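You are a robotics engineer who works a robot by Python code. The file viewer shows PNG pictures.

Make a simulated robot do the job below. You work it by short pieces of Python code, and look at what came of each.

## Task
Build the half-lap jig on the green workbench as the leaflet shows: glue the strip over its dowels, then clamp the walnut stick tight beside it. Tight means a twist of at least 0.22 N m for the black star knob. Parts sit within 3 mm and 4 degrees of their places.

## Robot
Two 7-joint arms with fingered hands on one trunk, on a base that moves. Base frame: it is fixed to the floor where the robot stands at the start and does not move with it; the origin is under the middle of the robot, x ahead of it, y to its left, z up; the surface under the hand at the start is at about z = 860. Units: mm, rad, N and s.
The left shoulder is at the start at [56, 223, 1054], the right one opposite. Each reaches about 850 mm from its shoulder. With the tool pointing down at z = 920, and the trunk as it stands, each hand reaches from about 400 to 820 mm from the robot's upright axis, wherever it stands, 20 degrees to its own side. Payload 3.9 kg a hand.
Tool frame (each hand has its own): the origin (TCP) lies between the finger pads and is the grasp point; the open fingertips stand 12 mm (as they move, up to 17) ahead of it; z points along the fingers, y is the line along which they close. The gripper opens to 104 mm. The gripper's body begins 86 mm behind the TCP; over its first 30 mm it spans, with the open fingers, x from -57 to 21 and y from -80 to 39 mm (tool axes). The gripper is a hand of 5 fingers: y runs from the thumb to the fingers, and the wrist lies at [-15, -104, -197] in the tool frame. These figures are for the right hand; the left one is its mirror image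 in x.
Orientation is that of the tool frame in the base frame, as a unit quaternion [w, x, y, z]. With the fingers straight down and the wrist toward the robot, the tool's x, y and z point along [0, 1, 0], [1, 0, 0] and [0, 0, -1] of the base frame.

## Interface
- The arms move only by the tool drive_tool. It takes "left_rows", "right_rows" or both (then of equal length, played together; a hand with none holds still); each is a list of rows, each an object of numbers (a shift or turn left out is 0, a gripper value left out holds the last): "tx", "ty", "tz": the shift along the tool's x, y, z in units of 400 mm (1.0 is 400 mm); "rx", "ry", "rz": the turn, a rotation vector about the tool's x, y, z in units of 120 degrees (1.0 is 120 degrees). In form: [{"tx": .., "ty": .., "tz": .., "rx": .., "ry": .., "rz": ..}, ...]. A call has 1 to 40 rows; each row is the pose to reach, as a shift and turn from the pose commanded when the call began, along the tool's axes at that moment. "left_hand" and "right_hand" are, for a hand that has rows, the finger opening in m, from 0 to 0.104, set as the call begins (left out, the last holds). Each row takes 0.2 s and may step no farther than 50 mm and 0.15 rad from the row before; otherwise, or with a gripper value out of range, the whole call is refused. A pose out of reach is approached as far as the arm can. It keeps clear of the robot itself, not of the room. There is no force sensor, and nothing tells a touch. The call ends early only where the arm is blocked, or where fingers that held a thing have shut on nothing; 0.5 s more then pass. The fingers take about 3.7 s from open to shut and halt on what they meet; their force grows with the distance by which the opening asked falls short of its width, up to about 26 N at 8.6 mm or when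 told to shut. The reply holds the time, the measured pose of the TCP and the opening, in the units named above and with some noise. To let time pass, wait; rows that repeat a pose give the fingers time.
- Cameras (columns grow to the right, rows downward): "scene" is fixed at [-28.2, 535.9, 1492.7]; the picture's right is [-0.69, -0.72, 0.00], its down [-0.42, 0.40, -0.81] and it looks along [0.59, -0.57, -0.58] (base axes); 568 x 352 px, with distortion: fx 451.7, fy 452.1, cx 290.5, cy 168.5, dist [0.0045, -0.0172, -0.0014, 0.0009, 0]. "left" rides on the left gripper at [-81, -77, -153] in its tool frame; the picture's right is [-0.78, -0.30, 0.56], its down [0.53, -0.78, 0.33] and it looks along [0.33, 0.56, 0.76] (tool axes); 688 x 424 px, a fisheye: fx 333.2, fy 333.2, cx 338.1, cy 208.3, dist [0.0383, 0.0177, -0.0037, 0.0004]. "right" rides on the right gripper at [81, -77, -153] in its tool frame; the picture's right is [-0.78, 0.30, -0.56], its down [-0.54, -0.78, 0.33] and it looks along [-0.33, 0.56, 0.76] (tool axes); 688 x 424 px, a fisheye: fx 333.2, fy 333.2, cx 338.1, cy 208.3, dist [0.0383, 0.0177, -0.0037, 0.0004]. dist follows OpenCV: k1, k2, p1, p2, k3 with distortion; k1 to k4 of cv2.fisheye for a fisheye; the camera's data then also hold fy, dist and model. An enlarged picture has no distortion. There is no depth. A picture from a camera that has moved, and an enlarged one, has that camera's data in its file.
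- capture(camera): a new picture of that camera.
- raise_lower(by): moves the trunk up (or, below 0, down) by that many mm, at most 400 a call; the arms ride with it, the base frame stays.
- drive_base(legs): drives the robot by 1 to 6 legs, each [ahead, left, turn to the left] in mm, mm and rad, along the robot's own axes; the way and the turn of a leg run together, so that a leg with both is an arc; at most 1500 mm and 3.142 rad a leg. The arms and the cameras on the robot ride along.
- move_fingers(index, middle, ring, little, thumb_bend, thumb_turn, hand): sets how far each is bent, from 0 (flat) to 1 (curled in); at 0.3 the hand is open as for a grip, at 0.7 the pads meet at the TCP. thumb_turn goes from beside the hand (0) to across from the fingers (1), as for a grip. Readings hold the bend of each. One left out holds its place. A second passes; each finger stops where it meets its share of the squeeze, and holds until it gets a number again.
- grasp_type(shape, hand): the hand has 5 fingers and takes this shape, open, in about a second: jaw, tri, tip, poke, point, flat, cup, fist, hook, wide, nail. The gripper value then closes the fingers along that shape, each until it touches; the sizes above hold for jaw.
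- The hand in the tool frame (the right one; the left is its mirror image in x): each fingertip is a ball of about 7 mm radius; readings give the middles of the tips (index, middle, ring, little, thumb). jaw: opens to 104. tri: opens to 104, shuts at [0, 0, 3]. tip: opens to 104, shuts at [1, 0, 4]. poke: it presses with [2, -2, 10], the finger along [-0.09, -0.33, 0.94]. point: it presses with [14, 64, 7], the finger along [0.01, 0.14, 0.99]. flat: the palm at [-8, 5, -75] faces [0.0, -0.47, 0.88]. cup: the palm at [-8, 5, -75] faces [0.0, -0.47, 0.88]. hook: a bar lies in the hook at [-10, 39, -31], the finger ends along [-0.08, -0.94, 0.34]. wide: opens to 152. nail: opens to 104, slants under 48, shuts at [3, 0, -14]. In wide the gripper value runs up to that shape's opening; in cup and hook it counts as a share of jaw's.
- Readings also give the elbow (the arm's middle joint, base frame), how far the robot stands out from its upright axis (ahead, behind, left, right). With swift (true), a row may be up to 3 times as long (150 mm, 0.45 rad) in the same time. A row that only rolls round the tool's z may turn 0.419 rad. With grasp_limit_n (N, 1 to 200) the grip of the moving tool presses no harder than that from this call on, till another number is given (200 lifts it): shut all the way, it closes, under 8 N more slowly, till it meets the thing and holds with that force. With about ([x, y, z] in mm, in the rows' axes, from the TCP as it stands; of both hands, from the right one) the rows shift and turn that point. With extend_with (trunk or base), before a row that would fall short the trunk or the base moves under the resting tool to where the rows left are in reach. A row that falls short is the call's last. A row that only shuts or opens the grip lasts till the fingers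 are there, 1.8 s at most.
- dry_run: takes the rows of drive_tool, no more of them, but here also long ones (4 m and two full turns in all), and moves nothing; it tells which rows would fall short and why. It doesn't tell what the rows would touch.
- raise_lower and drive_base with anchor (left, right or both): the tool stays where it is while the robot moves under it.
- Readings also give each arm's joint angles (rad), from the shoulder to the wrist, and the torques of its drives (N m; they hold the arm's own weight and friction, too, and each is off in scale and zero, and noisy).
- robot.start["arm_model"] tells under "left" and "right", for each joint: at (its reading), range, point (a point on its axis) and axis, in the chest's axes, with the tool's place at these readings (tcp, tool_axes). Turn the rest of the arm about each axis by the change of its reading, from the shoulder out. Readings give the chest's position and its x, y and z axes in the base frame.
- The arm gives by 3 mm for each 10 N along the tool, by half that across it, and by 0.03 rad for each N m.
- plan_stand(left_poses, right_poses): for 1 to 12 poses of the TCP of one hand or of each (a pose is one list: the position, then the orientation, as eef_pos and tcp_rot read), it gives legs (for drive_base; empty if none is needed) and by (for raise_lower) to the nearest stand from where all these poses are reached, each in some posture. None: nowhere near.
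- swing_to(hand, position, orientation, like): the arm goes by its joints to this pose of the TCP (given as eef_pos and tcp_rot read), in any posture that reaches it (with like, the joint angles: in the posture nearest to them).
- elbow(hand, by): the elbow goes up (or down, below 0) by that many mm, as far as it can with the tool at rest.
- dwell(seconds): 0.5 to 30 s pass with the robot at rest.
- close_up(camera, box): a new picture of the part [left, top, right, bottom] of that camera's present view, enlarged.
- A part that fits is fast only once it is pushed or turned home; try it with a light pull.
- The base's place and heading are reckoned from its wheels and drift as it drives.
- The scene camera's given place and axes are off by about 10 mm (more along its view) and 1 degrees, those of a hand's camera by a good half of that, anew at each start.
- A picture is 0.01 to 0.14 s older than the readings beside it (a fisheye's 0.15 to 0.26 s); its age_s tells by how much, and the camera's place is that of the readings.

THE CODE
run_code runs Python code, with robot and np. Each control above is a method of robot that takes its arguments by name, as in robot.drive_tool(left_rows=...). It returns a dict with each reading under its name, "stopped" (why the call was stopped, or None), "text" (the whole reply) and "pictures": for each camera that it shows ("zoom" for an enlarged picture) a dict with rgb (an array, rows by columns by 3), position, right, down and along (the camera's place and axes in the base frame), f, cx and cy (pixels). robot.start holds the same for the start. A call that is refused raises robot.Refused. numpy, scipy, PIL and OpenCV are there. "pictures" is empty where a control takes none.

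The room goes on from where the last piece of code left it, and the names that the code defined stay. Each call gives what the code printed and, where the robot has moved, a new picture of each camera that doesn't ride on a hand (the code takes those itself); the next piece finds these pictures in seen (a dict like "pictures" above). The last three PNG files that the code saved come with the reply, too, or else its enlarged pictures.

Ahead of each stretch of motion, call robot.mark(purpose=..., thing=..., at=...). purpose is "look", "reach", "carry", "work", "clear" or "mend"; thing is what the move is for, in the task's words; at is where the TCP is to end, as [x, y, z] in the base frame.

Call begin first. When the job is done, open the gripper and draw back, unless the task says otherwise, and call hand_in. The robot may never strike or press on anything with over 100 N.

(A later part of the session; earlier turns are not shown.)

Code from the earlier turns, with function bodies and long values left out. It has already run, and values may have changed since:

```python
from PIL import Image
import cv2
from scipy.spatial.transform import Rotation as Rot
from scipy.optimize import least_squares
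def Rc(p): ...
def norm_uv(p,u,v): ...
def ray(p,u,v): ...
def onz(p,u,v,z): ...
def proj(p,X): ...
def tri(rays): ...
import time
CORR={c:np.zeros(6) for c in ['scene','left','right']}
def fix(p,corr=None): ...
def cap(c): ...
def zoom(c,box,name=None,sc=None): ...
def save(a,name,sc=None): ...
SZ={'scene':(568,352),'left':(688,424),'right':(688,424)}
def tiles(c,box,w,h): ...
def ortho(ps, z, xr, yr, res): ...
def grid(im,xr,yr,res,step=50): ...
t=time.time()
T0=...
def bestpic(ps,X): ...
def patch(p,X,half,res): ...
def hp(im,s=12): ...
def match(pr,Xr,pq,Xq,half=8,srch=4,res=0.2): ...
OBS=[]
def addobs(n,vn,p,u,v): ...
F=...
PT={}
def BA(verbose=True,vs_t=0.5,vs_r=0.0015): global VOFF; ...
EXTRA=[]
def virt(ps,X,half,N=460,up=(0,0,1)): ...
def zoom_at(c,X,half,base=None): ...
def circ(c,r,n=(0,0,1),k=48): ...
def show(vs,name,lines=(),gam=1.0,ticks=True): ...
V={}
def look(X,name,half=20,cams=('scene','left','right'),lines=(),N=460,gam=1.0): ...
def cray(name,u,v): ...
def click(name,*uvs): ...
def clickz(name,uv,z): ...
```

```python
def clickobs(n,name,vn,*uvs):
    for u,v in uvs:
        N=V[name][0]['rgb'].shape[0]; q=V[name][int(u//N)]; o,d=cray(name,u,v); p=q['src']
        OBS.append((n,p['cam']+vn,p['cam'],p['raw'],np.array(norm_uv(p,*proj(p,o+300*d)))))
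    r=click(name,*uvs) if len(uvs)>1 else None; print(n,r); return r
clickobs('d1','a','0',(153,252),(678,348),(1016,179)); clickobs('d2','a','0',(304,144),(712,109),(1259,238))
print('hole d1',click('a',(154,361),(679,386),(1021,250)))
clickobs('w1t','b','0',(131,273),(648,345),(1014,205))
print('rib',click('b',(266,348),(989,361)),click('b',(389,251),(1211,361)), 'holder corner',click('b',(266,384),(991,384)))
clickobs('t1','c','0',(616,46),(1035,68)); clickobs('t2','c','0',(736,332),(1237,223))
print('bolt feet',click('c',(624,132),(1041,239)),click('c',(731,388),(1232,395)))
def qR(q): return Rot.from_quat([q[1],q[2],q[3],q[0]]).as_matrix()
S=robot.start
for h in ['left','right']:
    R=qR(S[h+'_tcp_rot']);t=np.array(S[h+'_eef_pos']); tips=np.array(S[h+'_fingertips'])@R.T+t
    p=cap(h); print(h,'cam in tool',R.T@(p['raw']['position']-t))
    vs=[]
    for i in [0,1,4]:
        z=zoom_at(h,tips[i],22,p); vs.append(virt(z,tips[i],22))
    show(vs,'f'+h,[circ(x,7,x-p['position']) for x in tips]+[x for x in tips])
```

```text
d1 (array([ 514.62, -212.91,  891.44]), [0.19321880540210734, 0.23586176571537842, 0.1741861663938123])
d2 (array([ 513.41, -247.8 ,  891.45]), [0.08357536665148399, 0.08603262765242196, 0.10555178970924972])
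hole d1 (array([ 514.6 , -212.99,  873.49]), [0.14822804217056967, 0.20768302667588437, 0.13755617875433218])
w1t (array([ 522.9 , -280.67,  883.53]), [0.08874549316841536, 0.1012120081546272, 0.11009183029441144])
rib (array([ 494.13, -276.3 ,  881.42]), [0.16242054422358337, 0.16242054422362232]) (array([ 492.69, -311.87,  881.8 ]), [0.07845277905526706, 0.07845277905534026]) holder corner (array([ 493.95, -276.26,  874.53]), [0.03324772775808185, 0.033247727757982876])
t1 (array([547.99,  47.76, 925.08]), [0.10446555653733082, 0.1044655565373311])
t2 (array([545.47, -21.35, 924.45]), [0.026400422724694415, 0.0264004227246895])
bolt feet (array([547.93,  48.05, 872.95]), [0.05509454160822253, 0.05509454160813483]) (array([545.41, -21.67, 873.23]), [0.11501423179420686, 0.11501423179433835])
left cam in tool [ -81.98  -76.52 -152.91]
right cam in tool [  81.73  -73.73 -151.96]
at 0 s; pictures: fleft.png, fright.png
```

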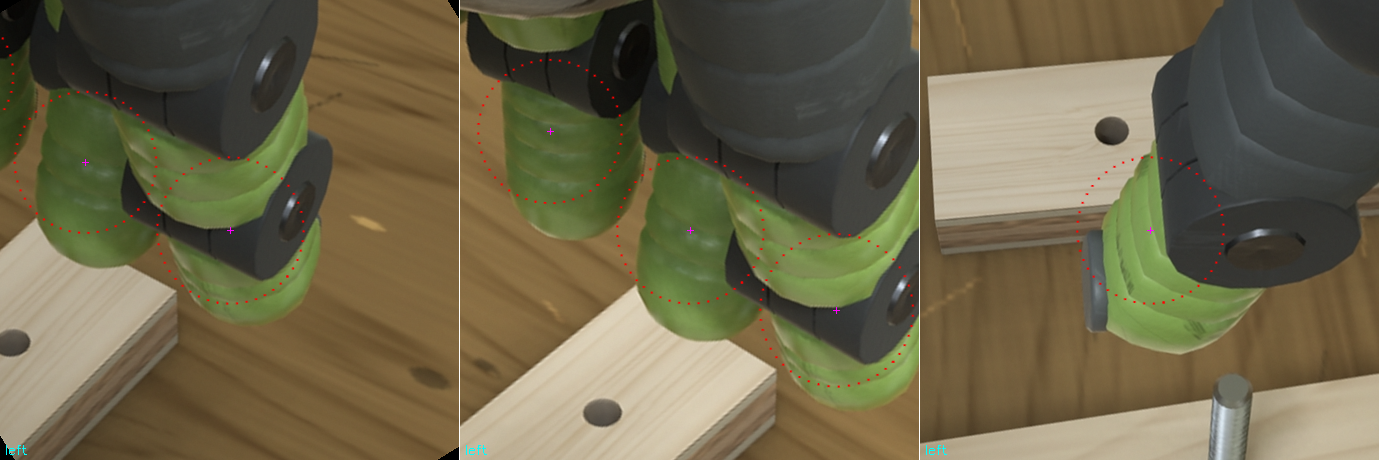

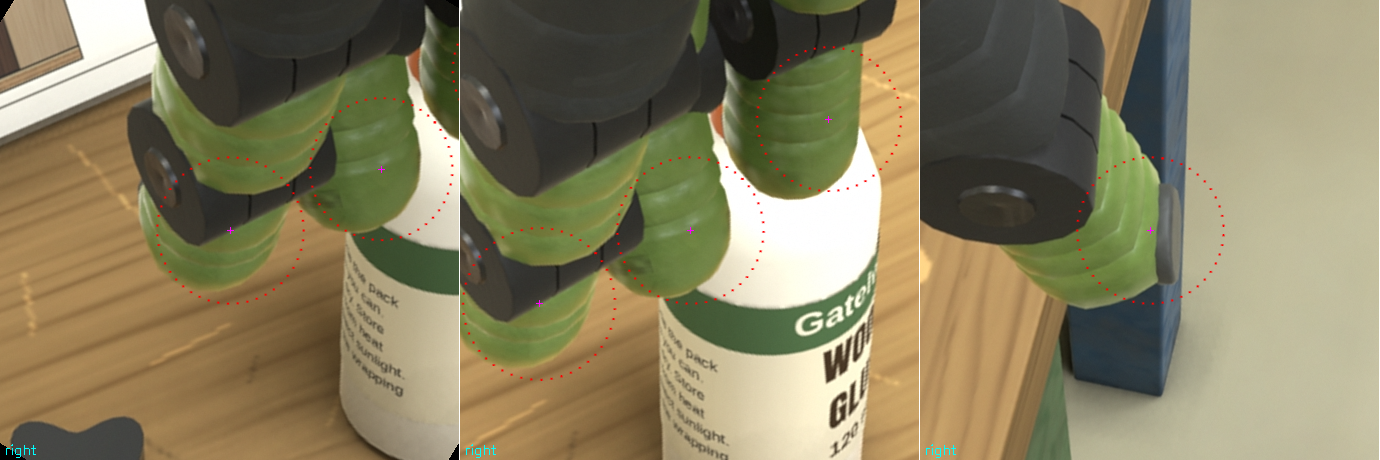

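```python
AM=S['arm_model']; ST=dict(S)
def chest(s=None):
    s=s or ST; U,_,Vt=np.linalg.svd(np.array(s['chest axes']).T); return np.array(s['chest position']),U@Vt
def rodr(a,t):
    K=np.array([[0,-a[2],a[1]],[a[2],0,-a[0]],[-a[1],a[0],0]]); return np.eye(3)+np.sin(t)*K+(1-np.cos(t))*K@K
def FK(h,q,ch=None):
    m=AM[h]; t,R=ch or chest(); t=t.copy();R=R.copy(); pts=[];axs=[]
    for i in range(7):
        p=np.array(m['point'][i]);a=np.array(m['axis'][i]);a=a/np.linalg.norm(a)
        pts.append(R@p+t);axs.append(R@a); Ri=rodr(a,q[i]-m['at'][i]); t=t+R@(p-Ri@p); R=R@Ri
    return R@np.array(m['tcp'])+t,R@np.array(m['tool_axes']).T,np.array(pts),np.array(axs)
def JAC(h,q,ch=None):
    x,R,pts,axs=FK(h,q,ch); return np.vstack([np.cross(axs,x-pts).T,axs.T]),x,R,pts
def IK(h,X,Rt,q0,ch=None,it=80,marg=0.02):
    lo,hi=np.array(AM[h]['range']).T; lo=lo+marg;hi=hi-marg; q=np.clip(np.array(q0,float),lo,hi); mid=(lo+hi)/2
    for k in range(it):
        J,x,R,pts=JAC(h,q,ch); J[3:]*=200; e=np.r_[X-x,200*Rot.from_matrix(Rt@R.T).as_rotvec()]
        if np.linalg.norm(e)<0.3 and k>8: break
        free=np.ones(7,bool)
        g=-0.15*((q-mid)/((hi-lo)/2))**5 if k<it*0.5 else np.zeros(7)
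        for _ in range(3):
            Jf=J*free; Pi=Jf.T@np.linalg.inv(Jf@Jf.T+100*np.eye(6)); dq=Pi@e+(np.eye(7)-Pi@Jf)@(g*free)
            dq*=min(1,0.3/np.abs(dq).max()); bad=((q+dq>hi)|(q+dq<lo))&free&((q>hi-1e-6)|(q<lo+1e-6))
            if not bad.any(): break
            free&=~bad
        q=np.clip(q+dq,lo,hi)
    return q,np.linalg.norm(e),pts
def Rdown(yaw,pitch=0,roll=0):
    # yaw: heading of tool y (deg); pitch about tool x; roll about tool y
    R=Rot.from_euler('z',yaw,degrees=True).as_matrix()@np.array([[0,1,0],[1,0,0],[0,0,-1.]]).T
    return R@Rot.from_euler('XY',[pitch,roll],degrees=True).as_matrix()
def scan(h,X,dz=0,y0=0,yaws=None,verbose=False):
    t,R=chest(); ch=(t+[0,0,dz],R); q,e,_=IK(h,np.array(X,float),Rdown(y0),ST[h+'_joint angles'],ch,200); out={}
    for sg in(1,-1):
        qq=q
        for y in np.arange(y0,y0+sg*260,sg*15):
            qq,e,pts=IK(h,np.array(X,float),Rdown(y),qq,ch)
            if e>1: break
            out[int(y)]=(qq,pts[3])
    if verbose:
        for y in sorted(out): print(y,out[y][0],out[y][1].round())
    return (min(out),max(out)) if out else None
for dz in(0,150):
    for n,X in [('d1',[515,-213,890]),('h1',[637,44,888]),('h2',[402,53,888]),('b1',[548,48,935]),('b2',[545,-21,935]),('bar',[419,-335,870]),('k2',[548,-414,875])]:
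        print(dz,n,'R',scan('right',X,dz,30),'L',scan('left',X,dz,-45) if X[1]>-250 else '')
    for n,X in [('strip',[660,132,870]),('onboard',[519,49,887]),('stick',[580,320,870])]: print(dz,n,'L',scan('left',X,dz,-45))
scan('right',[548,48,935],0,30,verbose=True)
```

```text
0 d1 R (-60, 135) L (-105, 0)
0 h1 R None L (-105, 75)
0 h2 R None L (-255, 120)
0 b1 R None L (-150, 120)
0 b2 R None L (-150, 90)
0 bar R (-120, 210) L 
0 k2 R (-135, 105) L 
0 strip L (-90, 90)
0 onboard L (-210, 120)
0 stick L (-135, 150)
150 d1 R (-30, 105) L (-105, 0)
150 h1 R None L (-90, 75)
150 h2 R None L (-255, 60)
150 b1 R None L (-180, 135)
150 b2 R None L (-150, 105)
150 bar R (-120, 210) L 
150 k2 R (-165, 105) L 
150 strip L (-75, 75)
150 onboard L (-210, 120)
150 stick L (-120, 150)
at 0 s; pictures: none, as the robot has not moved
```

```python
rng=np.random.default_rng(0)
def IKall(h,X,Rt,ch=None,n=12):
    lo,hi=np.array(AM[h]['range']).T; out=[]
    for k in range(n):
        q0=ST[h+'_joint angles'] if k==0 else rng.uniform(lo,hi)
        q,e,pts=IK(h,np.array(X,float),Rt,q0,ch,100)
        if e<1: out.append((np.minimum(q-lo,hi-q).min(),q,pts[3]))
    return sorted(out,key=lambda a:-a[0])
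def pose(h,s=None):
    s=s or ST; return np.array(s[h+'_eef_pos'],float),qR(s[h+'_tcp_rot'])
CMD={h:pose(h) for h in['left','right']}
def torows(h,poses):
    t0,R0=CMD[h]; rows=[]
    for t,R in poses:
        d=R0.T@(np.array(t,float)-t0)/400; r=Rot.from_matrix(R0.T@R).as_rotvec()/np.radians(120)
        rows.append(dict(zip(['tx','ty','tz','rx','ry','rz'],[float(x) for x in np.r_[d,r]])))
    return rows
for n,X in [('h1',[637,44,888]),('h2',[402,53,888]),('b1',[548,48,935]),('b2',[545,-21,935])]:
    for y in (-30,0,30,60,90,120,150,180):
        s=IKall('right',X,Rdown(y),n=6)
        r=robot.dry_run(right_rows=torows('right',[([515,-213,950],Rdown(min(y,90))),(X,Rdown(y))]))
        print(n,y,(round(s[0][0],2),s[0][1],s[0][2].round()) if s else None,r['text'].split('\n')[0][:230])
```

```text
clear posture reaches the last pose from here; it does with the base 141.0 mm ahead and 141.0 to the left
h1 180 None right hand would fall short: row 2 (row 2: joint 1, 2 at its end (1 is at the shoulder); short by 220.0 mm and 1.169 rad; no clear posture reaches the last pose from here; it does with the base 141.0 mm ahead and 141.0 to the left
h2 -30 (np.float64(0.34), array([ 2.22, -0.06, -1.85,  1.89,  1.51, -1.62,  2.4 ]), array([ 347., -185., 1200.])) right hand would fall short: row 2 (row 2: joint 1, 2 at its end (1 is at the shoulder); short by 200.0 mm and 0.0 rad; another posture of the arm reaches the last pose; with extend_with the robot looks for a place from which the 
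h2 0 (np.float64(0.18), array([ 1.77,  0.15, -1.49,  2.07,  1.02, -1.82,  1.82]), array([ 382., -253., 1067.])) right hand would fall short: row 2 (row 2: joint 1, 2 at its end (1 is at the shoulder); short by 136.0 mm and 0.0 rad; another posture of the arm reaches the last pose; with extend_with the robot looks for a place from which the 
h2 30 (np.float64(0.38), array([ 2.53,  0.11, -2.19,  2.14, -1.91,  0.69, -1.44]), array([ 294., -245., 1278.])) right hand would fall short: row 2 (row 2: joint 1, 2 at its end (1 is at the shoulder); short by 81.0 mm and 0.0 rad; another posture of the arm reaches the last pose; with extend_with the robot looks for a place from which the r
h2 60 (np.float64(0.44), array([ 1.97,  0.44, -1.71,  2.07,  1.33, -0.91,  0.72]), array([ 353., -346., 1121.])) right hand would fall short: row 2 (row 2: joint 1, 2 at its end (1 is at the shoulder); short by 48.0 mm and 0.0 rad; another posture of the arm reaches the last pose; with extend_with the robot looks for a place from which the r
h2 90 (np.float64(0.46), array([ 1.26,  0.26, -0.9 ,  1.89,  1.35, -1.55, -0.17]), array([ 346., -293.,  917.])) right hand would fall short: row 2 (row 2: joint 1, 2 at its end (1 is at the shoulder); short by 59.0 mm and 0.0 rad; another posture of the arm reaches the last pose; with extend_with the robot looks for a place from which the r
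h2 120 (np.float64(0.73), array([ 2.01,  0.33, -1.82,  1.66, -0.77,  0.99,  2.11]), array([ 362., -310., 1134.])) right hand would fall short: row 2 (row 2: joint 1, 2 at its end (1 is at the shoulder); short by 99.0 mm and 0.175 rad; another posture of the arm reaches the last pose; with extend_with the robot looks for a place from which the
h2 150 (np.float64(0.2), array([ 1.47,  0.11, -1.09,  1.42,  1.88, -1.8 , -1.23]), array([ 375., -240.,  977.])) right hand would fall short: row 2 (row 2: joint 1, 2 at its end (1 is at the shoulder); short by 138.0 mm and 0.489 rad; the last pose is in reach with the trunk moved by -50.0 mm; with extend_with the robot looks for a place fro
h2 180 (np.float64(0.33), array([ 1.96, -0.  , -1.81,  1.23,  2.46, -1.68, -1.96]), array([ 376., -203., 1122.])) right hand would fall short: row 2 (row 2: joint 1, 2 at its end (1 is at the shoulder); short by 166.0 mm and 0.873 rad; another posture of the arm reaches the last pose; with extend_with the robot looks for a place from which th
b1 -30 None right hand would fall short: row 2 (row 2: joint 1, 2 at its end (1 is at the shoulder); short by 189.0 mm and 0.0 rad; the last pose is in reach with the trunk moved by 50.0 mm; with extend_with the robot looks for a place from w
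b1 0 (np.float64(0.47), array([ 2.35,  0.07, -2.09,  1.58,  1.53, -1.05,  1.53]), array([ 329., -228., 1235.])) right hand would fall short: row 2 (row 2: joint 1, 2 at its end (1 is at the shoulder); short by 134.0 mm and 0.0 rad; another posture of the arm reaches the last pose; with extend_with the robot looks for a place from which the 
b1 30 (np.float64(0.56), array([ 1.64,  0.26, -1.21,  1.61,  1.04, -1.45,  0.75]), array([ 377., -289., 1032.])) right hand would fall short: row 2 (row 2: joint 1, 2 at its end (1 is at the shoulder); short by 94.0 mm and 0.0 rad; the last pose is in reach with the trunk moved by -50.0 mm; with extend_with the robot looks for a place from w
b1 60 (np.float64(0.02), array([ 2.52,  0.02, -2.55,  1.49, -0.02,  0.45,  2.44]), array([ 299., -218., 1273.])) right hand would fall short: row 2 (row 2: joint 1, 2 at its end (1 is at the shoulder); short by 84.0 mm and 0.0 rad; the last pose is in reach with the trunk moved by 50.0 mm; with extend_with the robot looks for a place from wh
b1 90 None right hand would fall short: row 2 (row 2: joint 1, 2 at its end (1 is at the shoulder); short by 121.0 mm and 0.0 rad; the last pose is in reach with the trunk moved by 50.0 mm; with extend_with the robot looks for a place from w
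b1 120 (np.float64(0.37), array([ 1.74,  0.05, -1.23,  0.82,  1.97, -1.64, -1.24]), array([ 384., -220., 1062.])) right hand would fall short: row 2 (row 2: joint 1, 2 at its end (1 is at the shoulder); short by 148.0 mm and 0.297 rad; the last pose is in reach with the trunk moved by 50.0 mm; with extend_with the robot looks for a place from
b1 150 None right hand would fall short: row 2 (row 2: joint 1, 2 at its end (1 is at the shoulder); short by 170.0 mm and 0.663 rad; no clear posture reaches the last pose from here; it does with the base 71.0 mm ahead and 71.0 to the left; 
b1 180 None right hand would fall short: row 2 (row 2: joint 1, 2 at its end (1 is at the shoulder); short by 185.0 mm and 1.1 rad; no clear posture reaches the last pose from here; it does with the base 100.0 mm ahead and 0.0 to the left and
b2 -30 (np.float64(0.39), array([ 2.41,  0.07, -2.17,  1.61,  1.63, -1.28,  1.92]), array([ 319., -231., 1249.])) right hand would fall short: row 2 (row 2: joint 1, 2 at its end (1 is at the shoulder); short by 121.0 mm and 0.0 rad; another posture of the arm reaches the last pose; with extend_with the robot looks for a place from which the 
b2 0 (np.float64(0.32), array([ 1.7 ,  0.35, -1.28,  1.75, -2.19,  1.69, -1.88]), array([ 370., -319., 1048.])) right hand would fall short: row 2 (row 2: joint 1, 2 at its end (1 is at the shoulder); short by 67.0 mm and 0.0 rad; another posture of the arm reaches the last pose; with extend_with the robot looks for a place from which the r
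b2 30 (np.float64(0.69), array([ 2.02,  0.5 , -1.7 ,  1.75, -1.78,  1.07, -2.32]), array([ 341., -364., 1136.])) right hand would fall short: row 2 (row 2: joint 1, 2 at its end (1 is at the shoulder); short by 26.0 mm and 0.0 rad; another posture of the arm reaches the last pose; with extend_with the robot looks for a place from which the r
b2 60 None right hand would fall short: row 2 (row 2: joint 1, 2 at its end (1 is at the shoulder); short by 18.0 mm and 0.0 rad; another posture of the arm reaches the last pose; with extend_with the robot looks for a place from which the r
b2 90 (np.float64(0.63), array([ 1.67,  0.41, -1.2 ,  1.34,  1.82, -1.37, -0.66]), array([ 363., -337., 1041.])) right hand would fall short: row 2 (row 2: joint 1, 2 at its end (1 is at the shoulder); short by 54.0 mm and 0.0 rad; another posture of the arm reaches the last pose; with extend_with the robot looks for a place from which the r
b2 120 (np.float64(0.3), array([ 2.18,  0.16, -2.27,  1.  , -0.19,  1.36,  1.5 ]), array([ 355., -260., 1183.])) right hand would fall short: row 2 (row 2: joint 1, 2 at its end (1 is at the shoulder); short by 90.0 mm and 0.244 rad; another posture of the arm reaches the last pose; with extend_with the robot looks for a place from which the
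b2 150 (np.float64(0.12), array([ 1.94,  0.01, -1.81,  0.59, -0.67,  1.88,  1.2 ]), array([ 378., -207., 1115.])) right hand would fall short: row 2 (row 2: joint 1, 2 at its end (1 is at the shoulder); short by 113.0 mm and 0.611 rad; the last pose is in reach with the trunk moved by 50.0 mm; with extend_with the robot looks for a place from
b2 180 None right hand would fall short: row 2 (row 2: joint 1, 2 at its end (1 is at the shoulder); short by 129.0 mm and 1.03 rad; no clear posture reaches the last pose from here; it does with the base 71.0 mm ahead and 71.0 to the left; i
at 0 s; pictures: scene
```

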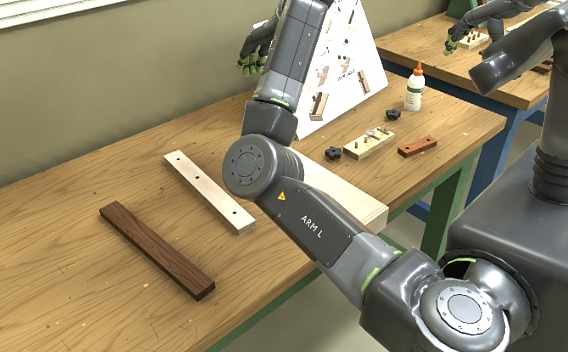

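```python
def IK2(h,X,Rt,q0,ez=None,ch=None):
    lo,hi=np.array(AM[h]['range']).T; mid=(lo+hi)/2; X=np.array(X,float); q0=np.clip(q0,lo+.02,hi-.02); ch=ch or chest()
    def f(q):
        x,R,pts,_=FK(h,q,ch)
        return np.r_[x-X,200*cv2.Rodrigues(Rt@R.T)[0].ravel(),1.0*((q-mid)/((hi-lo)/2))**6,0 if ez is None else 0.01*(pts[3][2]-ez)]
    s=least_squares(f,q0,bounds=(lo+.01,hi-.01),max_nfev=80)
    return s.x,np.linalg.norm(s.fun[:6]),FK(h,s.x,ch)[2]
QN=[1.5,0.7,-1.2,1.7,1.3,-1.4,0.3]
for n,X in [('d1',[515,-213,930]),('h1',[637,44,888]),('h2',[402,53,888])]:
    q,e,pts=IK2('right',X,Rdown(45),QN,1060); print(n,q,round(e,1),pts[3].round(),pts[5].round())
for n,X in [('b1',[548,48,935]),('b2',[545,-21,935])]:
    q=QN
    for y in range(-60,200,30):
        q,e,pts=IK2('right',X,Rdown(y),q); print(n,y,q,round(e,1),pts[3].round(),pts[5].round())
def drawarm(im,p,h,q,sc=2):
    x,R,pts,_=FK(h,q); m=1 if h=='right' else -1
    segs=[(pts[1],pts[3],55),(pts[3],pts[5],50),(pts[5],x+R@[-15*m,-104,-197],45),(x+R@[-15*m,-104,-197],x+R@[-17*m,0,-80],42),(x+R@[-17*m,0,-80],x,25)]
    for a,b,r in segs:
        for t in np.linspace(0,1,8):
            c=a+(b-a)*t; u,v=proj(p,c)*sc; cv2.circle(im,(int(u),int(v)),int(r*p['f']*sc/((c-p['position'])@p['along'])),(255,0,0) if m>0 else (0,0,255),1)
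p=cap('scene'); im=cv2.resize(p['rgb'],None,fx=2,fy=2)
qL,e,pts=IK2('left',[640,270,980],Rdown(-95),[1.5,1.0,-1.2,1.3,1.6,-1.4,0],1050); print('L',qL,e,pts[3],pts[5])
drawarm(im,p,'left',qL); drawarm(im,p,'right',IK2('right',[402,53,888],Rdown(45),QN,1060)[0]); save(im,'a')
for X in ([660,132,868],[600,138,868],[519,49,885],[580,320,868]):
  for y in(-95,85):
    q,e,pts=IK2('left',X,Rdown(y),qL if y<0 else ST['left_joint angles']); print('L',X,y,q,round(e,1),pts[3].round(),pts[5].round())
```

```text
d1 [ 1.7   1.05 -1.29  1.86  1.61 -1.17  0.03] 0.0 [ 236. -497. 1053.] [ 452. -297. 1127.]
h1 [ 1.74  0.21 -1.47  1.15  1.42 -1.03  0.18] 0.0 [ 380. -272. 1056.] [ 574.  -40. 1085.]
h2 [ 1.75  0.4  -1.47  2.12  1.1  -1.28  1.  ] 0.0 [ 365. -332. 1060.] [ 339.  -31. 1085.]
b1 -60 [ 2.19 -0.22 -2.    1.09  1.7  -1.74  2.2 ] 0.0 [ 343. -133. 1184.] [ 483.  131. 1132.]
b1 -30 [ 2.21 -0.04 -1.94  1.4   1.5  -1.5   1.91] 0.0 [ 349. -191. 1198.] [ 450.   87. 1132.]
b1 0 [ 2.21  0.13 -1.91  1.58  1.38 -1.22  1.51] 0.0 [ 350. -248. 1197.] [ 444.   33. 1132.]
b1 30 [ 2.19  0.26 -1.92  1.61  1.49 -0.9   0.93] 0.0 [ 347. -291. 1189.] [ 465.  -17. 1132.]
b1 60 [ 2.08  0.33 -1.82  1.49  1.86 -0.83  0.07] 0.0 [ 355. -310. 1155.] [ 509.  -50. 1132.]
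b1 90 [ 1.77  0.26 -1.37  1.22  1.91 -1.25 -0.63] 0.0 [ 377. -288. 1070.] [ 563.  -56. 1132.]
b1 120 [ 1.82  0.07 -1.43  0.82  2.16 -1.56 -1.29] 0.0 [ 383. -226. 1084.] [ 613.  -35. 1132.]
b1 150 [ 1.88 -0.31 -1.7   0.13  2.34 -2.   -2.01] 5.4 [ 359. -106. 1095.] [ 639.    5. 1133.]
b1 180 [ 2.01 -0.33 -2.38  0.34  2.85 -2.   -2.51] 28.1 [ 353. -104. 1123.] [ 617.   44. 1138.]
b2 -60 [ 2.27 -0.03 -2.07  1.35  1.72 -1.66  2.24] 0.0 [ 342. -196. 1212.] [ 480.   62. 1132.]
b2 -30 [ 2.25  0.16 -1.97  1.61  1.47 -1.47  1.92] 0.0 [ 343. -256. 1209.] [ 447.   18. 1132.]
b2 0 [ 2.15  0.36 -1.83  1.75  1.29 -1.28  1.46] 0.0 [ 345. -320. 1175.] [ 441.  -36. 1132.]
b2 30 [ 2.13  0.49 -1.83  1.75  1.43 -0.97  0.85] 0.0 [ 334. -359. 1163.] [ 462.  -86. 1132.]
b2 60 [ 2.02  0.53 -1.73  1.6   1.82 -0.91 -0.  ] 0.0 [ 338. -371. 1133.] [ 506. -119. 1132.]
b2 90 [ 1.73  0.43 -1.31  1.34  1.9  -1.31 -0.67] 0.0 [ 362. -342. 1057.] [ 560. -125. 1132.]
b2 120 [ 1.8   0.26 -1.41  1.    2.16 -1.59 -1.29] 0.0 [ 376. -289. 1078.] [ 610. -104. 1132.]
b2 150 [ 1.92  0.01 -1.74  0.59  2.42 -1.9  -1.93] 0.0 [ 379. -207. 1110.] [ 643.  -60. 1132.]
b2 180 [ 2.07 -0.19 -2.43  0.51  2.85 -2.   -2.58] 12.8 [ 362. -148. 1144.] [ 633.  -12. 1135.]
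L [ 1.92  0.3  -1.3   0.13  1.93 -1.88 -1.65] 5.1555145766141255 [ 368.02  300.92 1117.46] [ 656.6   371.66 1177.15]
L [660, 132, 868] -95 [ 1.71  0.16 -1.31  0.31  1.97 -1.59 -1.49] 0.0 [ 382.  257. 1052.] [ 684.  235. 1065.]
L [660, 132, 868] 85 [ 1.9  -0.06 -2.05  0.63  1.51 -1.76  2.08] 0.0 [ 379.  186. 1098.] [ 636.   29. 1065.]
L [600, 138, 868] -95 [ 1.6   0.5  -1.24  1.03  1.92 -1.47 -1.15] 0.0 [ 351.  363. 1020.] [ 624.  241. 1065.]
L [600, 138, 868] 85 [ 2.06  0.11 -2.14  1.13  1.66 -1.72  2.36] 0.0 [ 370.  241. 1148.] [ 576.   35. 1065.]
L [519, 49, 885] -95 [ 1.54  0.51 -1.17  1.48  1.8  -1.37 -0.74] 0.0 [ 346.  368. 1003.] [ 543.  152. 1082.]
L [519, 49, 885] 85 [ 2.21 -0.06 -2.18  1.33  1.91 -1.71  2.62] 0.0 [ 350.  188. 1194.] [ 495.  -54. 1082.]
L [580, 320, 868] -95 [ 1.71  0.78 -1.46  0.91  2.14 -1.6  -1.51] 0.0 [ 302.  440. 1049.] [ 604.  423. 1065.]
L [580, 320, 868] 85 [ 2.08  0.6  -2.1   1.44  1.4  -1.7   2.23] 0.0 [ 322.  395. 1140.] [ 556.  217. 1065.]
at 0 s; pictures: a.png
```

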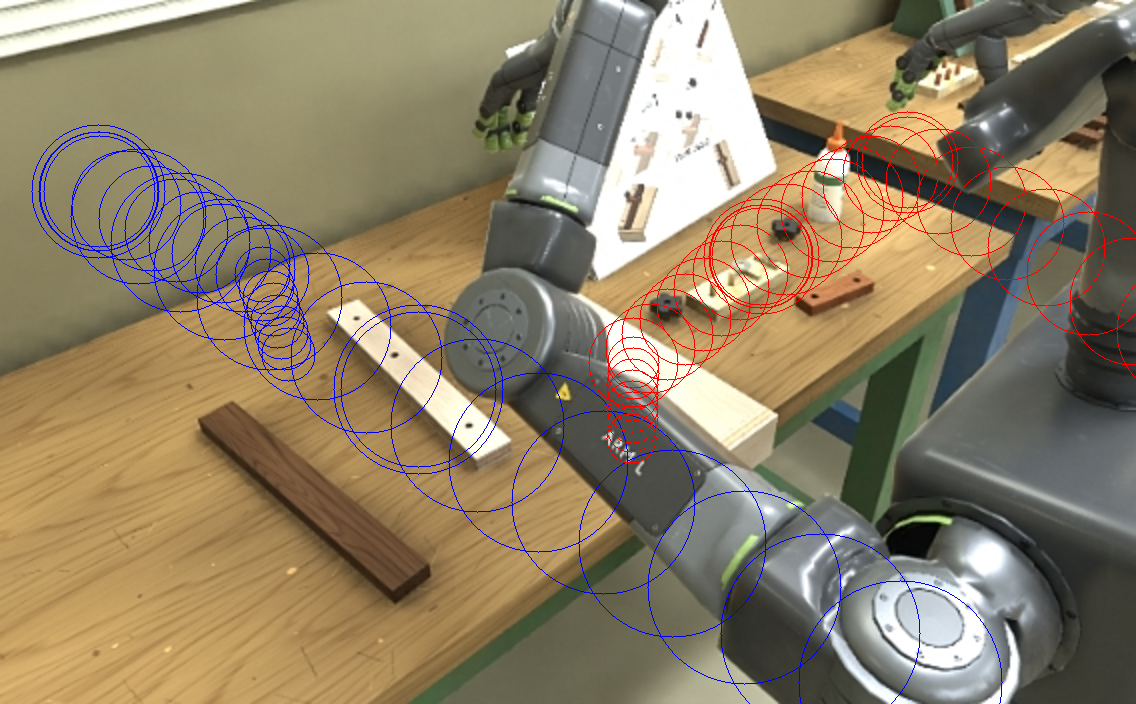

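```python
MOUNT={}
for h in['left','right']:
    t,R=pose(h,S); p=cap(h); MOUNT[h]=(R.T@(p['position']-t),R.T@Rc(p).T,p)
def simcam(h,t,R):
    a,B,p=MOUNT[h]; q={k:v for k,v in p.items() if k not in('raw',)}; q['position']=np.array(t)+R@a; q['right'],q['down'],q['along']=(R@B).T; return q
def segd(a,b,c,d):
    s=np.linspace(0,1,25)[:,None]; A=a+(b-a)*s; u=(d-c)/np.linalg.norm(d-c); w=np.clip((A-c)@u,0,np.linalg.norm(d-c)); return np.linalg.norm(A-c-w[:,None]*u,axis=1).min()
SC=cap('scene')['position']
def clear(h,q,X):
    x,R,pts,_=FK(h,q); X=np.array(X,float)
    return min(segd(pts[1],pts[3],SC,X)-60,segd(pts[3],pts[5],SC,X)-55,segd(pts[5],x+R@[0,0,-60],SC,X)-45)
H1=np.array([637,44,874.]);H2=np.array([402,53,874.])
for X in([520,270,1000],[560,270,980],[560,300,980],[600,250,960]):
  for y in(-70,-85,-95):
    q,e,pts=IK2('left',X,Rdown(y),[1.5,1.0,-1.2,1.3,1.6,-1.4,0],1040); c=simcam('left',X,Rdown(y))
    print(X,y,q,round(e,1),pts[3].round(),proj(c,H1).round(),proj(c,H2).round(),round(clear('left',q,H1)),round(clear('left',q,H2)))
qR0=np.array(ST['right_joint angles']); q1=IK2('right',[515,-213,945],Rdown(45),QN,1080)[0]; print(q1)
for s in np.linspace(0,1,11):
    x,R,pts,_=FK('right',qR0+(q1-qR0)*s); print(x.round(),R[:,2],pts[3].round(),pts[5].round())
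```

```text
[520, 270, 1000] -70 [ 1.64  0.96 -0.96  1.5   1.88 -1.58 -0.61] 0.0 [ 259.  481. 1047.] [313. 129.] [492.  65.] 66 77
[520, 270, 1000] -85 [ 1.7   0.89 -1.03  1.36  1.99 -1.69 -0.88] 0.0 [ 274.  468. 1056.] [280. 166.] [436.  69.] 66 68
[520, 270, 1000] -95 [ 1.74  0.85 -1.09  1.27  2.05 -1.77 -1.06] 0.0 [ 285.  457. 1065.] [263. 194.] [402.  79.] 66 61
[560, 270, 980] -70 [ 1.65  0.87 -1.02  1.33  1.84 -1.56 -0.71] 0.0 [ 280.  462. 1046.] [329. 110.] [524.  40.] 90 69
[560, 270, 980] -85 [ 1.7   0.8  -1.07  1.18  1.94 -1.69 -0.99] 0.0 [ 297.  445. 1055.] [293. 143.] [461.  39.] 90 59
[560, 270, 980] -95 [ 1.75  0.75 -1.14  1.07  2.   -1.77 -1.18] 0.0 [ 309.  432. 1066.] [273. 169.] [421.  47.] 90 50
[560, 300, 980] -70 [ 1.66  0.9  -1.02  1.28  1.86 -1.59 -0.79] 0.0 [ 272.  469. 1048.] [329.  92.] [515.  22.] 114 71
[560, 300, 980] -85 [ 1.72  0.83 -1.09  1.12  1.95 -1.72 -1.07] 0.0 [ 291.  452. 1059.] [290. 128.] [448.  26.] 114 61
[560, 300, 980] -95 [ 1.77  0.77 -1.17  1.    2.02 -1.8  -1.26] 0.0 [ 303.  439. 1071.] [267. 154.] [408.  37.] 102 51
[600, 250, 960] -70 [ 1.66  0.75 -1.07  1.16  1.81 -1.52 -0.78] 0.0 [ 308.  433. 1046.] [348. 101.] [568.  25.] 100 57
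[600, 250, 960] -85 [ 1.7   0.66 -1.08  0.98  1.88 -1.67 -1.08] 0.0 [ 326.  409. 1054.] [310. 129.] [497.  16.] 95 44
[600, 250, 960] -95 [ 1.75  0.59 -1.15  0.84  1.94 -1.76 -1.29] 0.0 [ 338.  391. 1066.] [288. 151.] [452.  20.] 77 33
[ 1.84  1.05 -1.42  1.85  1.67 -1.14  0.03]
[ 347. -374. 1107.] [ 0. -0. -1.] [  44. -541. 1134.] [ 242. -389. 1304.]
[ 361. -381. 1087.] [ 0.    0.07 -1.  ] [  47. -547. 1108.] [ 257. -414. 1283.]
[ 378. -381. 1067.] [-0.    0.14 -0.99] [  57. -550. 1085.] [ 275. -432. 1259.]
[ 397. -374. 1046.] [-0.01  0.19 -0.98] [  72. -551. 1064.] [ 297. -440. 1235.]
[ 417. -359. 1027.] [-0.02  0.22 -0.98] [  92. -549. 1049.] [ 322. -439. 1212.]
[ 437. -337. 1009.] [-0.03  0.23 -0.97] [ 115. -546. 1038.] [ 348. -429. 1193.]
[ 456. -312.  994.] [-0.04  0.23 -0.97] [ 140. -540. 1033.] [ 374. -411. 1176.]
[ 474. -284.  980.] [-0.04  0.2  -0.98] [ 166. -532. 1034.] [ 398. -387. 1164.]
[ 489. -257.  967.] [-0.04  0.16 -0.99] [ 191. -522. 1042.] [ 420. -358. 1154.]
[ 503. -232.  956.] [-0.03  0.09 -1.  ] [ 214. -511. 1056.] [ 438. -327. 1147.]
[ 515. -213.  945.] [ 0. -0. -1.] [ 235. -498. 1075.] [ 452. -297. 1142.]
at 0 s; pictures: none, as the robot has not moved
```

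```python
from scipy.spatial.transform import Slerp
LOG=[]
def upd(r):
    ST.update({k:v for k,v in r.items() if k!='pictures'}); LOG.append(dict(ST))
    if r.get('stopped'): print('STOPPED:',r['stopped'])
    return r
def rep(h):
    t,R=pose(h); tc,Rcm=CMD[h]
    print('t=%.1f'%ST['time_s'],h,t,'err',t-tc,np.degrees(Rot.from_matrix(R@Rcm.T).as_rotvec()),'open',ST[h+'_opening'],'q',np.array(ST[h+'_joint angles']),'elbow',ST[h+'_elbow'])
def path(h,wps,v=200,w=0.62,blend=25,start=None):
    ps=[start or CMD[h]]+[(np.array(a,float),b) for a,b in wps]
    d=[max(np.linalg.norm(b[0]-a[0])/v,Rot.from_matrix(a[1].T@b[1]).magnitude()/w,1e-4) for a,b in zip(ps,ps[1:])]
    T=np.r_[0,np.cumsum(d)]; X=np.array([p[0] for p in ps]); sl=Slerp(T,Rot.from_matrix([p[1] for p in ps]))
    lin=lambda t: np.array([np.interp(t,T,X[:,k]) for k in range(3)])
    def f(s):
        t=min(s*T[-1],T[-1]); x=lin(t)
        for i in range(1,len(T)-1):
            b=min(blend/v,d[i-1]/2,d[i]/2)
            if abs(t-T[i])<b:
                u=(t-T[i]+b)/(2*b); x=(1-u)**2*lin(T[i]-b)+2*u*(1-u)*X[i]+u*u*lin(T[i]+b)
        return x,sl(t).as_matrix()
    return f,T[-1]
def profile(T):
    n=max(1,int(np.ceil(T/0.2+(1 if T>0.2 else 0)))); w=np.ones(n)
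    if n>2: w[0]=0.55;w[-1]=0.45
    return np.cumsum(w)/w.sum()
def play(poses,dry=False,quiet=False,**kw):
    n=len(next(iter(poses.values())))
    for i in range(0,n,40):
        a={h+'_rows':torows(h,ps[i:i+40]) for h,ps in poses.items()}
        if dry: r=robot.dry_run(**a); print(r['text'].split('\n')[0]); return r
        r=upd(robot.drive_tool(**a,**kw))
        for h,ps in poses.items(): CMD[h]=ps[i:i+40][-1]
        if r.get('stopped'): print(r['text'][:400]); break
        kw={k:v for k,v in kw.items() if not k.endswith('_hand')}
    if not quiet:
        for h in poses: rep(h)
    return r
def go(left=None,right=None,v=200,w=0.62,blend=25,dry=False,minT=0,**kw):
    fs={h:path(h,wp,v,w,blend) for h,wp in(('left',left),('right',right)) if wp is not None}
    ss=profile(max(minT,max(T for f,T in fs.values())))
    return play({h:[f(s) for s in ss] for h,(f,T) in fs.items()},dry,**kw)
def Rq(R):
    x,y,z,w=Rot.from_matrix(R).as_quat(); return [float(w),float(x),float(y),float(z)]
def mark(p,t,at): robot.mark(purpose=p,thing=t,at=[round(float(a),1) for a in at])
mark('reach','first dowel',[515,-213,889])
upd(robot.grasp_type(shape='tri',hand='right')); print(ST['right_fingertips'],ST['right_bend'])
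for h in['left','right']:
    rep(h); t,R=pose(h); p=cap(h); print(h,'cam in tool',R.T@(p['raw']['position']-t),p['raw']['position'])
X=np.array([505,-222,985.]); r=upd(robot.swing_to(hand='right',position=X.tolist(),orientation=Rq(Rdown(40)),like=[float(a) for a in IK2('right',X,Rdown(40),QN,1080)[0]]))
CMD['right']=(X,Rdown(40)); print(r['text'])
for h in['left','right']:
    rep(h); t,R=pose(h); p=cap(h); print(h,'cam in tool',R.T@(p['raw']['position']-t),p['raw']['position']); save(p['rgb'],h,2)
```

```text
[[7.5, 58.0, 2.3], [-8.6, 59.0, 3.9], [-24.6, -6.7, -50.8], [-35.7, -8.5, -54.9], [-0.1, -59.3, 2.2]] [0.31, 0.3, 0.92, 0.92, 0.3, 0.97]
t=0.9 left [ 577.6  -12.8 1107.5] err [-0.3  0.3 -0.2] [0. 0. 0.] open 103.4 q [ 1.81 -0.03 -0.76  1.26  0.68 -2.01  0.82] elbow [384.0, 201.6, 1096.0]
left cam in tool [ -82.08  -76.32 -152.91] [ 501.5  -95.1 1260.4]
t=0.9 right [ 348.  -375.8 1106. ] err [-0.4  0.2 -0.4] [0. 0. 0.] open 102.4 q [ 0.54  1.79  0.44  2.08  1.83 -1.61  0.59] elbow [43.5, -544.0, 1134.7]
right cam in tool [  81.63  -73.73 -152.16] [ 274.7 -294.6 1258.6]
time_s: 4.8
left_eef_pos: [577.6, -12.9, 1107.6]
left_tcp_rot: [-0.001, 0.707, 0.707, 0.0]
left_opening: 103.4
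left_shape: jaw
left_bend: [0.3, 0.3, 0.3, 0.3, 0.3, 0.97]
left_fingertips: [[-6.3, 57.5, 3.0], [11.4, 59.4, 4.0], [28.6, 60.0, 0.5], [42.7, 57.5, -18.7], [0.5, -59.1, 1.9]]
left_joint angles: [1.815, -0.03, -0.756, 1.26, 0.681, -2.018, 0.824]
left_joint torques: [16.84, 1.28, 4.39, 0.99, -0.61, 0.29, 0.04]
left_elbow: [380.3, 200.5, 1094.5]
right_eef_pos: [504.3, -221.7, 985.1]
right_tcp_rot: [-0.002, 0.424, 0.906, -0.001]
right_opening: 102.4
right_shape: tri
right_bend: [0.31, 0.3, 0.95, 0.96, 0.3, 0.97]
right_fingertips: [[7.5, 58.0, 2.3], [-8.6, 59.0, 3.9], [-25.0, -6.6, -54.8], [-35.8, -7.8, -61.1], [0.1, -59.3, 2.4]]
right_joint angles: [1.824, 1.056, -1.255, 1.878, 1.639, -1.295, 0.161]
right_joint torques: [11.04, -0.84, 4.81, 0.34, -0.08, 0.73, -0.08]
right_elbow: [232.7, -499.8, 1075.4]
trunk travel left (down, up): [-178.0, 213.0]
robot x, y, heading: [-0.1, -2.0, 0.001]
stands out: [654.0, 422.0, 285.0, 574.0]
chest position: [18.5, -0.8, 1059.3]
chest axes: [[0.9862, 0.0003, -0.1654], [0.0, 1.0, 0.0016], [0.1654, -0.0016, 0.9862]]
t=4.8 left [ 577.6  -12.9 1107.6] err [-0.3  0.2 -0.1] [0. 0. 0.] open 103.4 q [ 1.81 -0.03 -0.76  1.26  0.68 -2.02  0.82] elbow [380.3, 200.5, 1094.5]
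left cam in tool [ -82.08  -76.42 -152.91] [ 501.4  -95.2 1260.5]
t=4.8 right [ 504.3 -221.7  985.1] err [-0.7  0.3  0.1] [-0.01  0.26 -0.16] open 102.4 q [ 1.82  1.06 -1.25  1.88  1.64 -1.29  0.16] elbow [232.7, -499.8, 1075.4]
right cam in tool [  81.74  -76.6  -153.01] [ 393.8 -208.  1138.6]
at 5 s; pictures: scene, left.png, right.png
```

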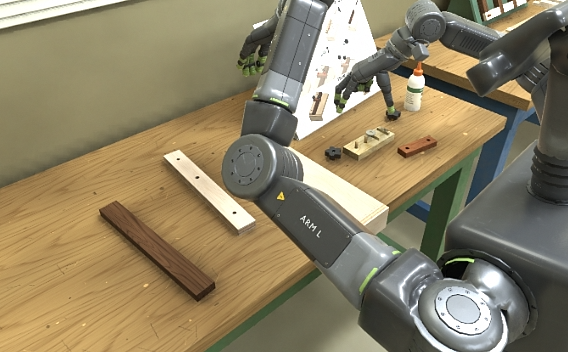

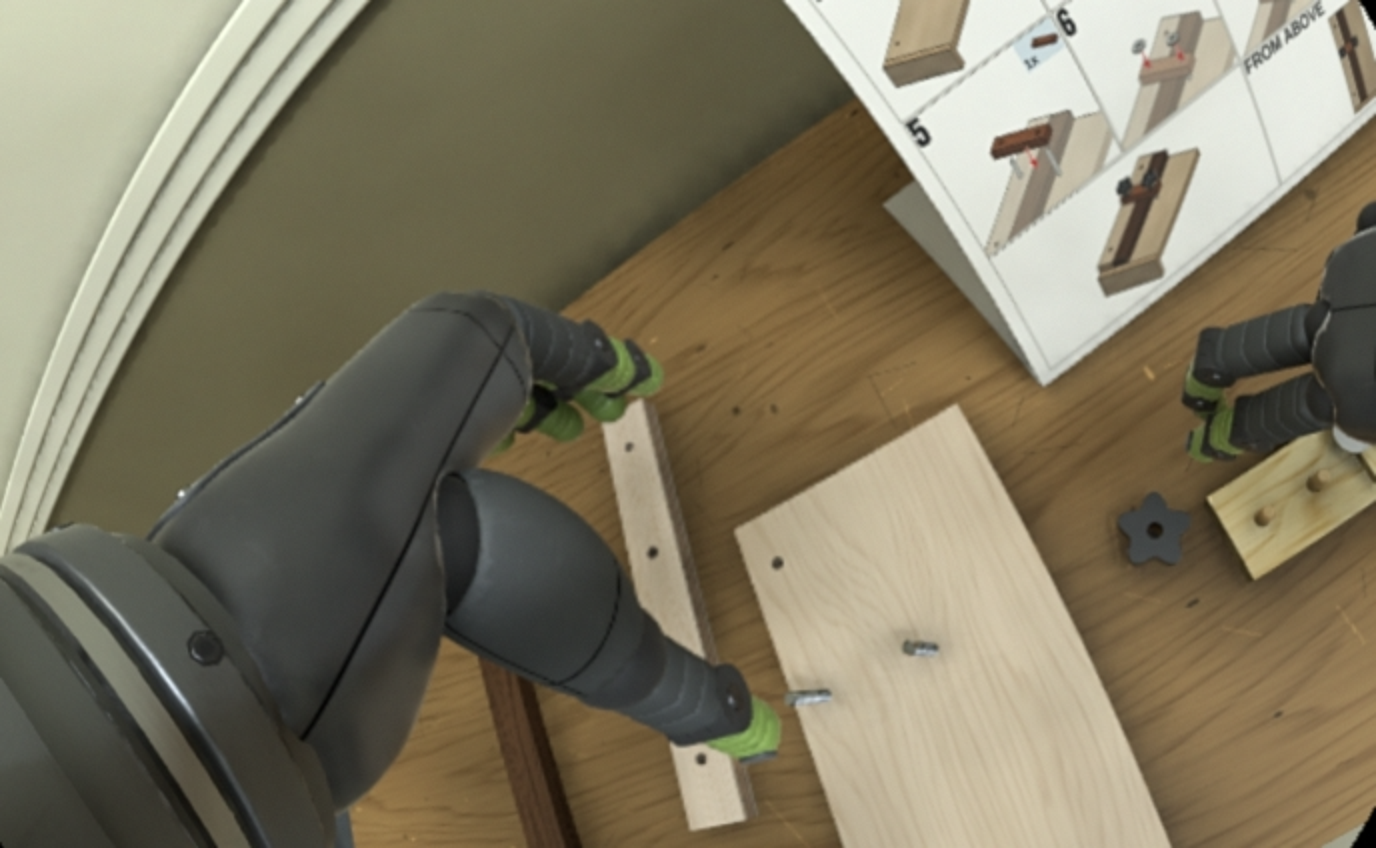

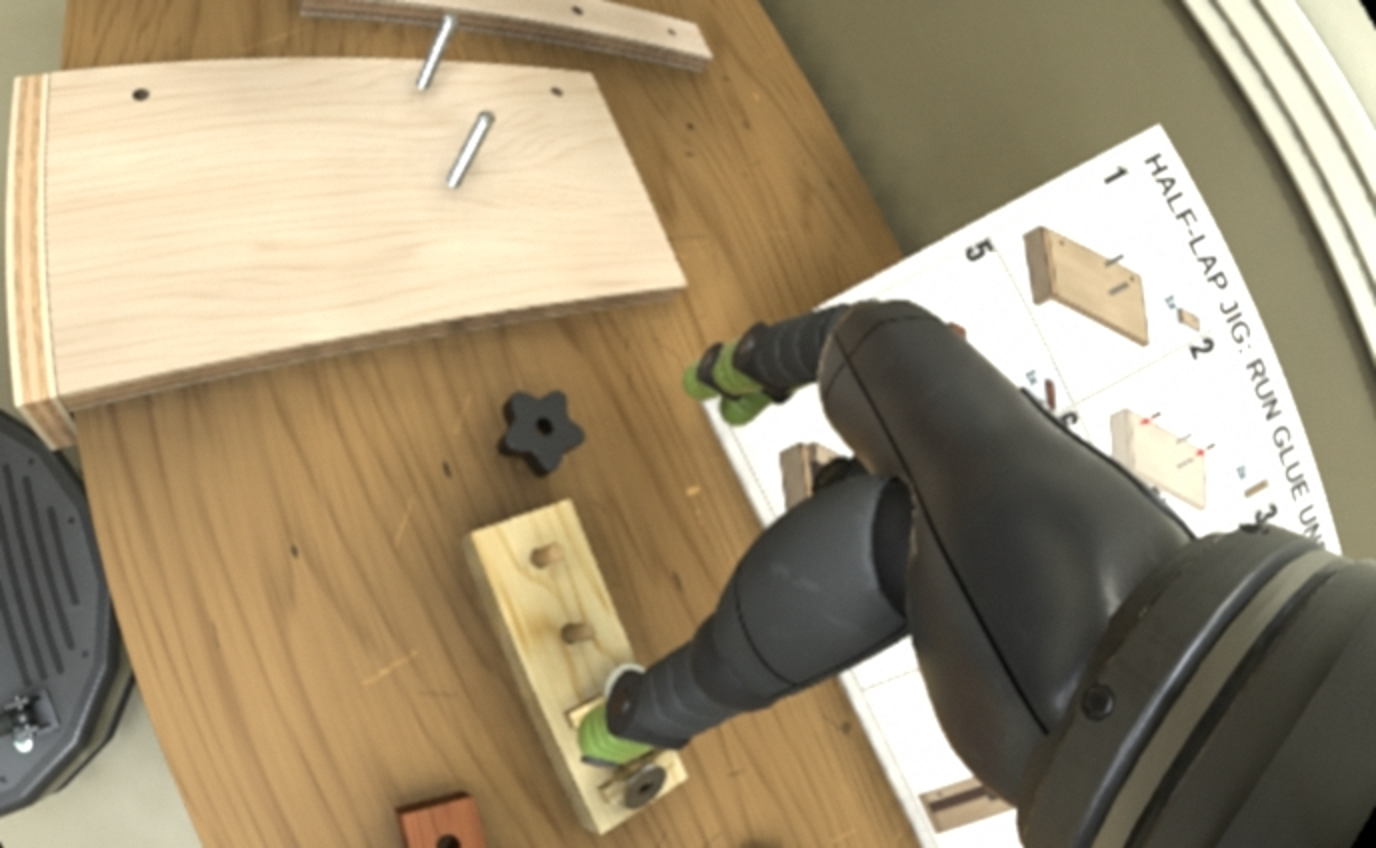

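```python
REF={}
def setref(n,ps,X):
    p,m=bestpic(ps,X); REF[n]=(p,proj(p,X))
for n in F:
    if n in PT:
        o=[o for o in OBS if o[0]==n][0]; c=o[2]; p=fix(T0[c][0]); d=Rc(p).T@np.r_[o[4],1]; X=p['position']+d*(PT[n][2]-p['position'][2])/d[2]; setref(n,T0[c],X)
def newpt(n,c,uv,z):
    p0=[fix(p,np.zeros(6)) for p in T0[c]][0]; X=np.array([900-0.7*uv[1],380-0.7*uv[0],860]); px=proj(p0,X); p=fix(T0[c][0]); X=onz(p,*px,z); PT[n]=X; setref(n,T0[c],X); addobs(n,c+'0',*([REF[n][0]]+list(REF[n][1])))
newpt('h2','left',(458,716),873.6); newpt('bK','scene',(41,524),855.8); newpt('bN','scene',(279,202),855.8); newpt('bO','scene',(221,174),855.8); newpt('bP','scene',(111,74),855.8); newpt('bQ','scene',(277,434),855.8);newpt('bR','scene',(254,631),855.8)
VIEWS={}
def addview(c,vn,names=None,ps=None,thr=0.88,srch=6):
    vn=c+vn; base=cap(c) if ps is None else None; s=''
    if ps is None and c!='scene': VIEWS[vn]=(pose(c),base['raw'],ST[c+'_joint angles'])
    for n in (names or REF):
        if any(o[0]==n and o[1]==vn for o in OBS): continue
        X=PT[n]
        if ps is None:
            u,v=proj(base,X)
            if not(3<u<SZ[c][0]-3 and 3<v<SZ[c][1]-3): continue
            p=zoom_at(c,X,22,base)
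        else:
            p,m=bestpic(ps,X)
            if m<20: continue
        pr,uv=REF[n]; pr=fix(pr); X2,sc=match(pr,onz(pr,*uv,X[2]),p,X,srch=srch)
        if sc>thr: addobs(n,vn,p,*proj(p,X2)); s+=f' {n}:{sc:.2f}{(X2-X)[:2].round(1)}'
    print(vn,s)
for c in T0: addview(c,'0',ps=T0[c])
VIEWS['right0']=(pose('right',S),T0['right'][0]['raw'],S['right_joint angles']);VIEWS['left0']=(pose('left',S),T0['left'][0]['raw'],S['left_joint angles'])
addview('right','1')
for k,((t,R),raw,q) in VIEWS.items(): print(k,R.T@(raw['position']-t),np.degrees(Rot.from_matrix(R.T@Rc(raw).T).as_rotvec()))
BA()
```

```text
scene0  bF:0.99[-0.1  0.2] bJ:0.99[ 0.1 -0.2]
left0  bQ:0.98[0.4 5. ]
right0 
right1  bA:1.00[0.8 4.4] bB:1.00[0.6 4.2] bC:0.99[-0.4  2.8] bD:0.99[-1.2  3.1] bE:0.98[-0.8  2.7] bF:1.00[-0.4  1.9] bJ:0.98[-1.5  3.2] bM:1.00[1.4 4.4] s1:0.99[1.1 5.1] s2:0.99[0.4 5.1] k1:0.99[-0.6  3.3] h1:0.99[-0.2  4.4] h2:0.97[-2.  4.]
right0 [  81.73  -73.73 -151.96] [-38.75  38.58 143.59]
left0 [ -81.98  -76.52 -152.91] [ -38.53  -38.52 -143.62]
right1 [  81.74  -76.6  -153.01] [-38.56  38.59 143.76]
zb 859.5+-3.5 rms 0.40
scene [-1.24  0.5   0.5 ] [-0.64  1.2   7.49] sd [0.09 0.2  0.14] [3.26 2.87 4.59]
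left [-0.44  0.07 -0.06] [ 3.76  3.98 -3.59] sd [0.17 0.15 0.2 ] [2.12 2.02 2.35]
right [ 0.47  0.16 -0.12] [-1.88  3.39 -4.52] sd [0.15 0.12 0.19] [1.97 1.71 2.34]
left0 [-0.02  0.   -0.  ] [ 0.06  0.06 -0.06]
right0 [0.05 0.02 0.03] [-0.04 -0.24 -0.35]
right1 [-0.03 -0.02 -0.03] [0.01 0.3  0.28]
d1 [ 508.52 -213.13  894.66] [2.04 1.78 3.38] [0.21 0.12 0.09]
d2 [ 507.31 -247.77  894.85] [2.08 1.87 3.38] [0.01 0.   0.01]
h1 [630.    41.89 876.75] [2.65 2.15 3.42] [0.07 0.01 0.05]
h2 [393.26  51.17 875.71] [1.57 1.61 3.41] [0.04 0.03]
k1 [ 534.16 -160.27  881.08] [2.12 1.74 3.42] [0.1  0.09 0.06 0.09]
k2 [ 541.53 -412.76  881.16] [2.56 2.57 3.48] [0. 0.]
r1 [ 421.72 -300.99  874.91] [1.82 1.89 3.47] [0.04 0.16]
r2 [ 405.79 -368.25  874.92] [1.92 2.14 3.47] [0.01 0.03]
s1 [769.8  118.15 876.99] [3.51 2.8  3.42] [0.04 0.05 0.05 0.02]
s2 [681.46 126.63 876.78] [3.01 2.54 3.41] [0.07 0.07 0.06 0.01]
s3 [534.05 141.02 876.47] [2.28 2.19 3.42] [0.15 0.15 0.13]
t1 [541.29  45.31 928.23] [2.19 1.9  3.3 ] [0.06 0.1 ]
t2 [538.85 -23.14 927.63] [2.13 1.74 3.3 ] [0.01 0.02]
w1t [ 516.74 -280.39  887.06] [2.17 2.   3.41] [0.05 0.02 0.01]
at 5 s; pictures: 175_zoom.png, 176_zoom.png, 177_zoom.png
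```

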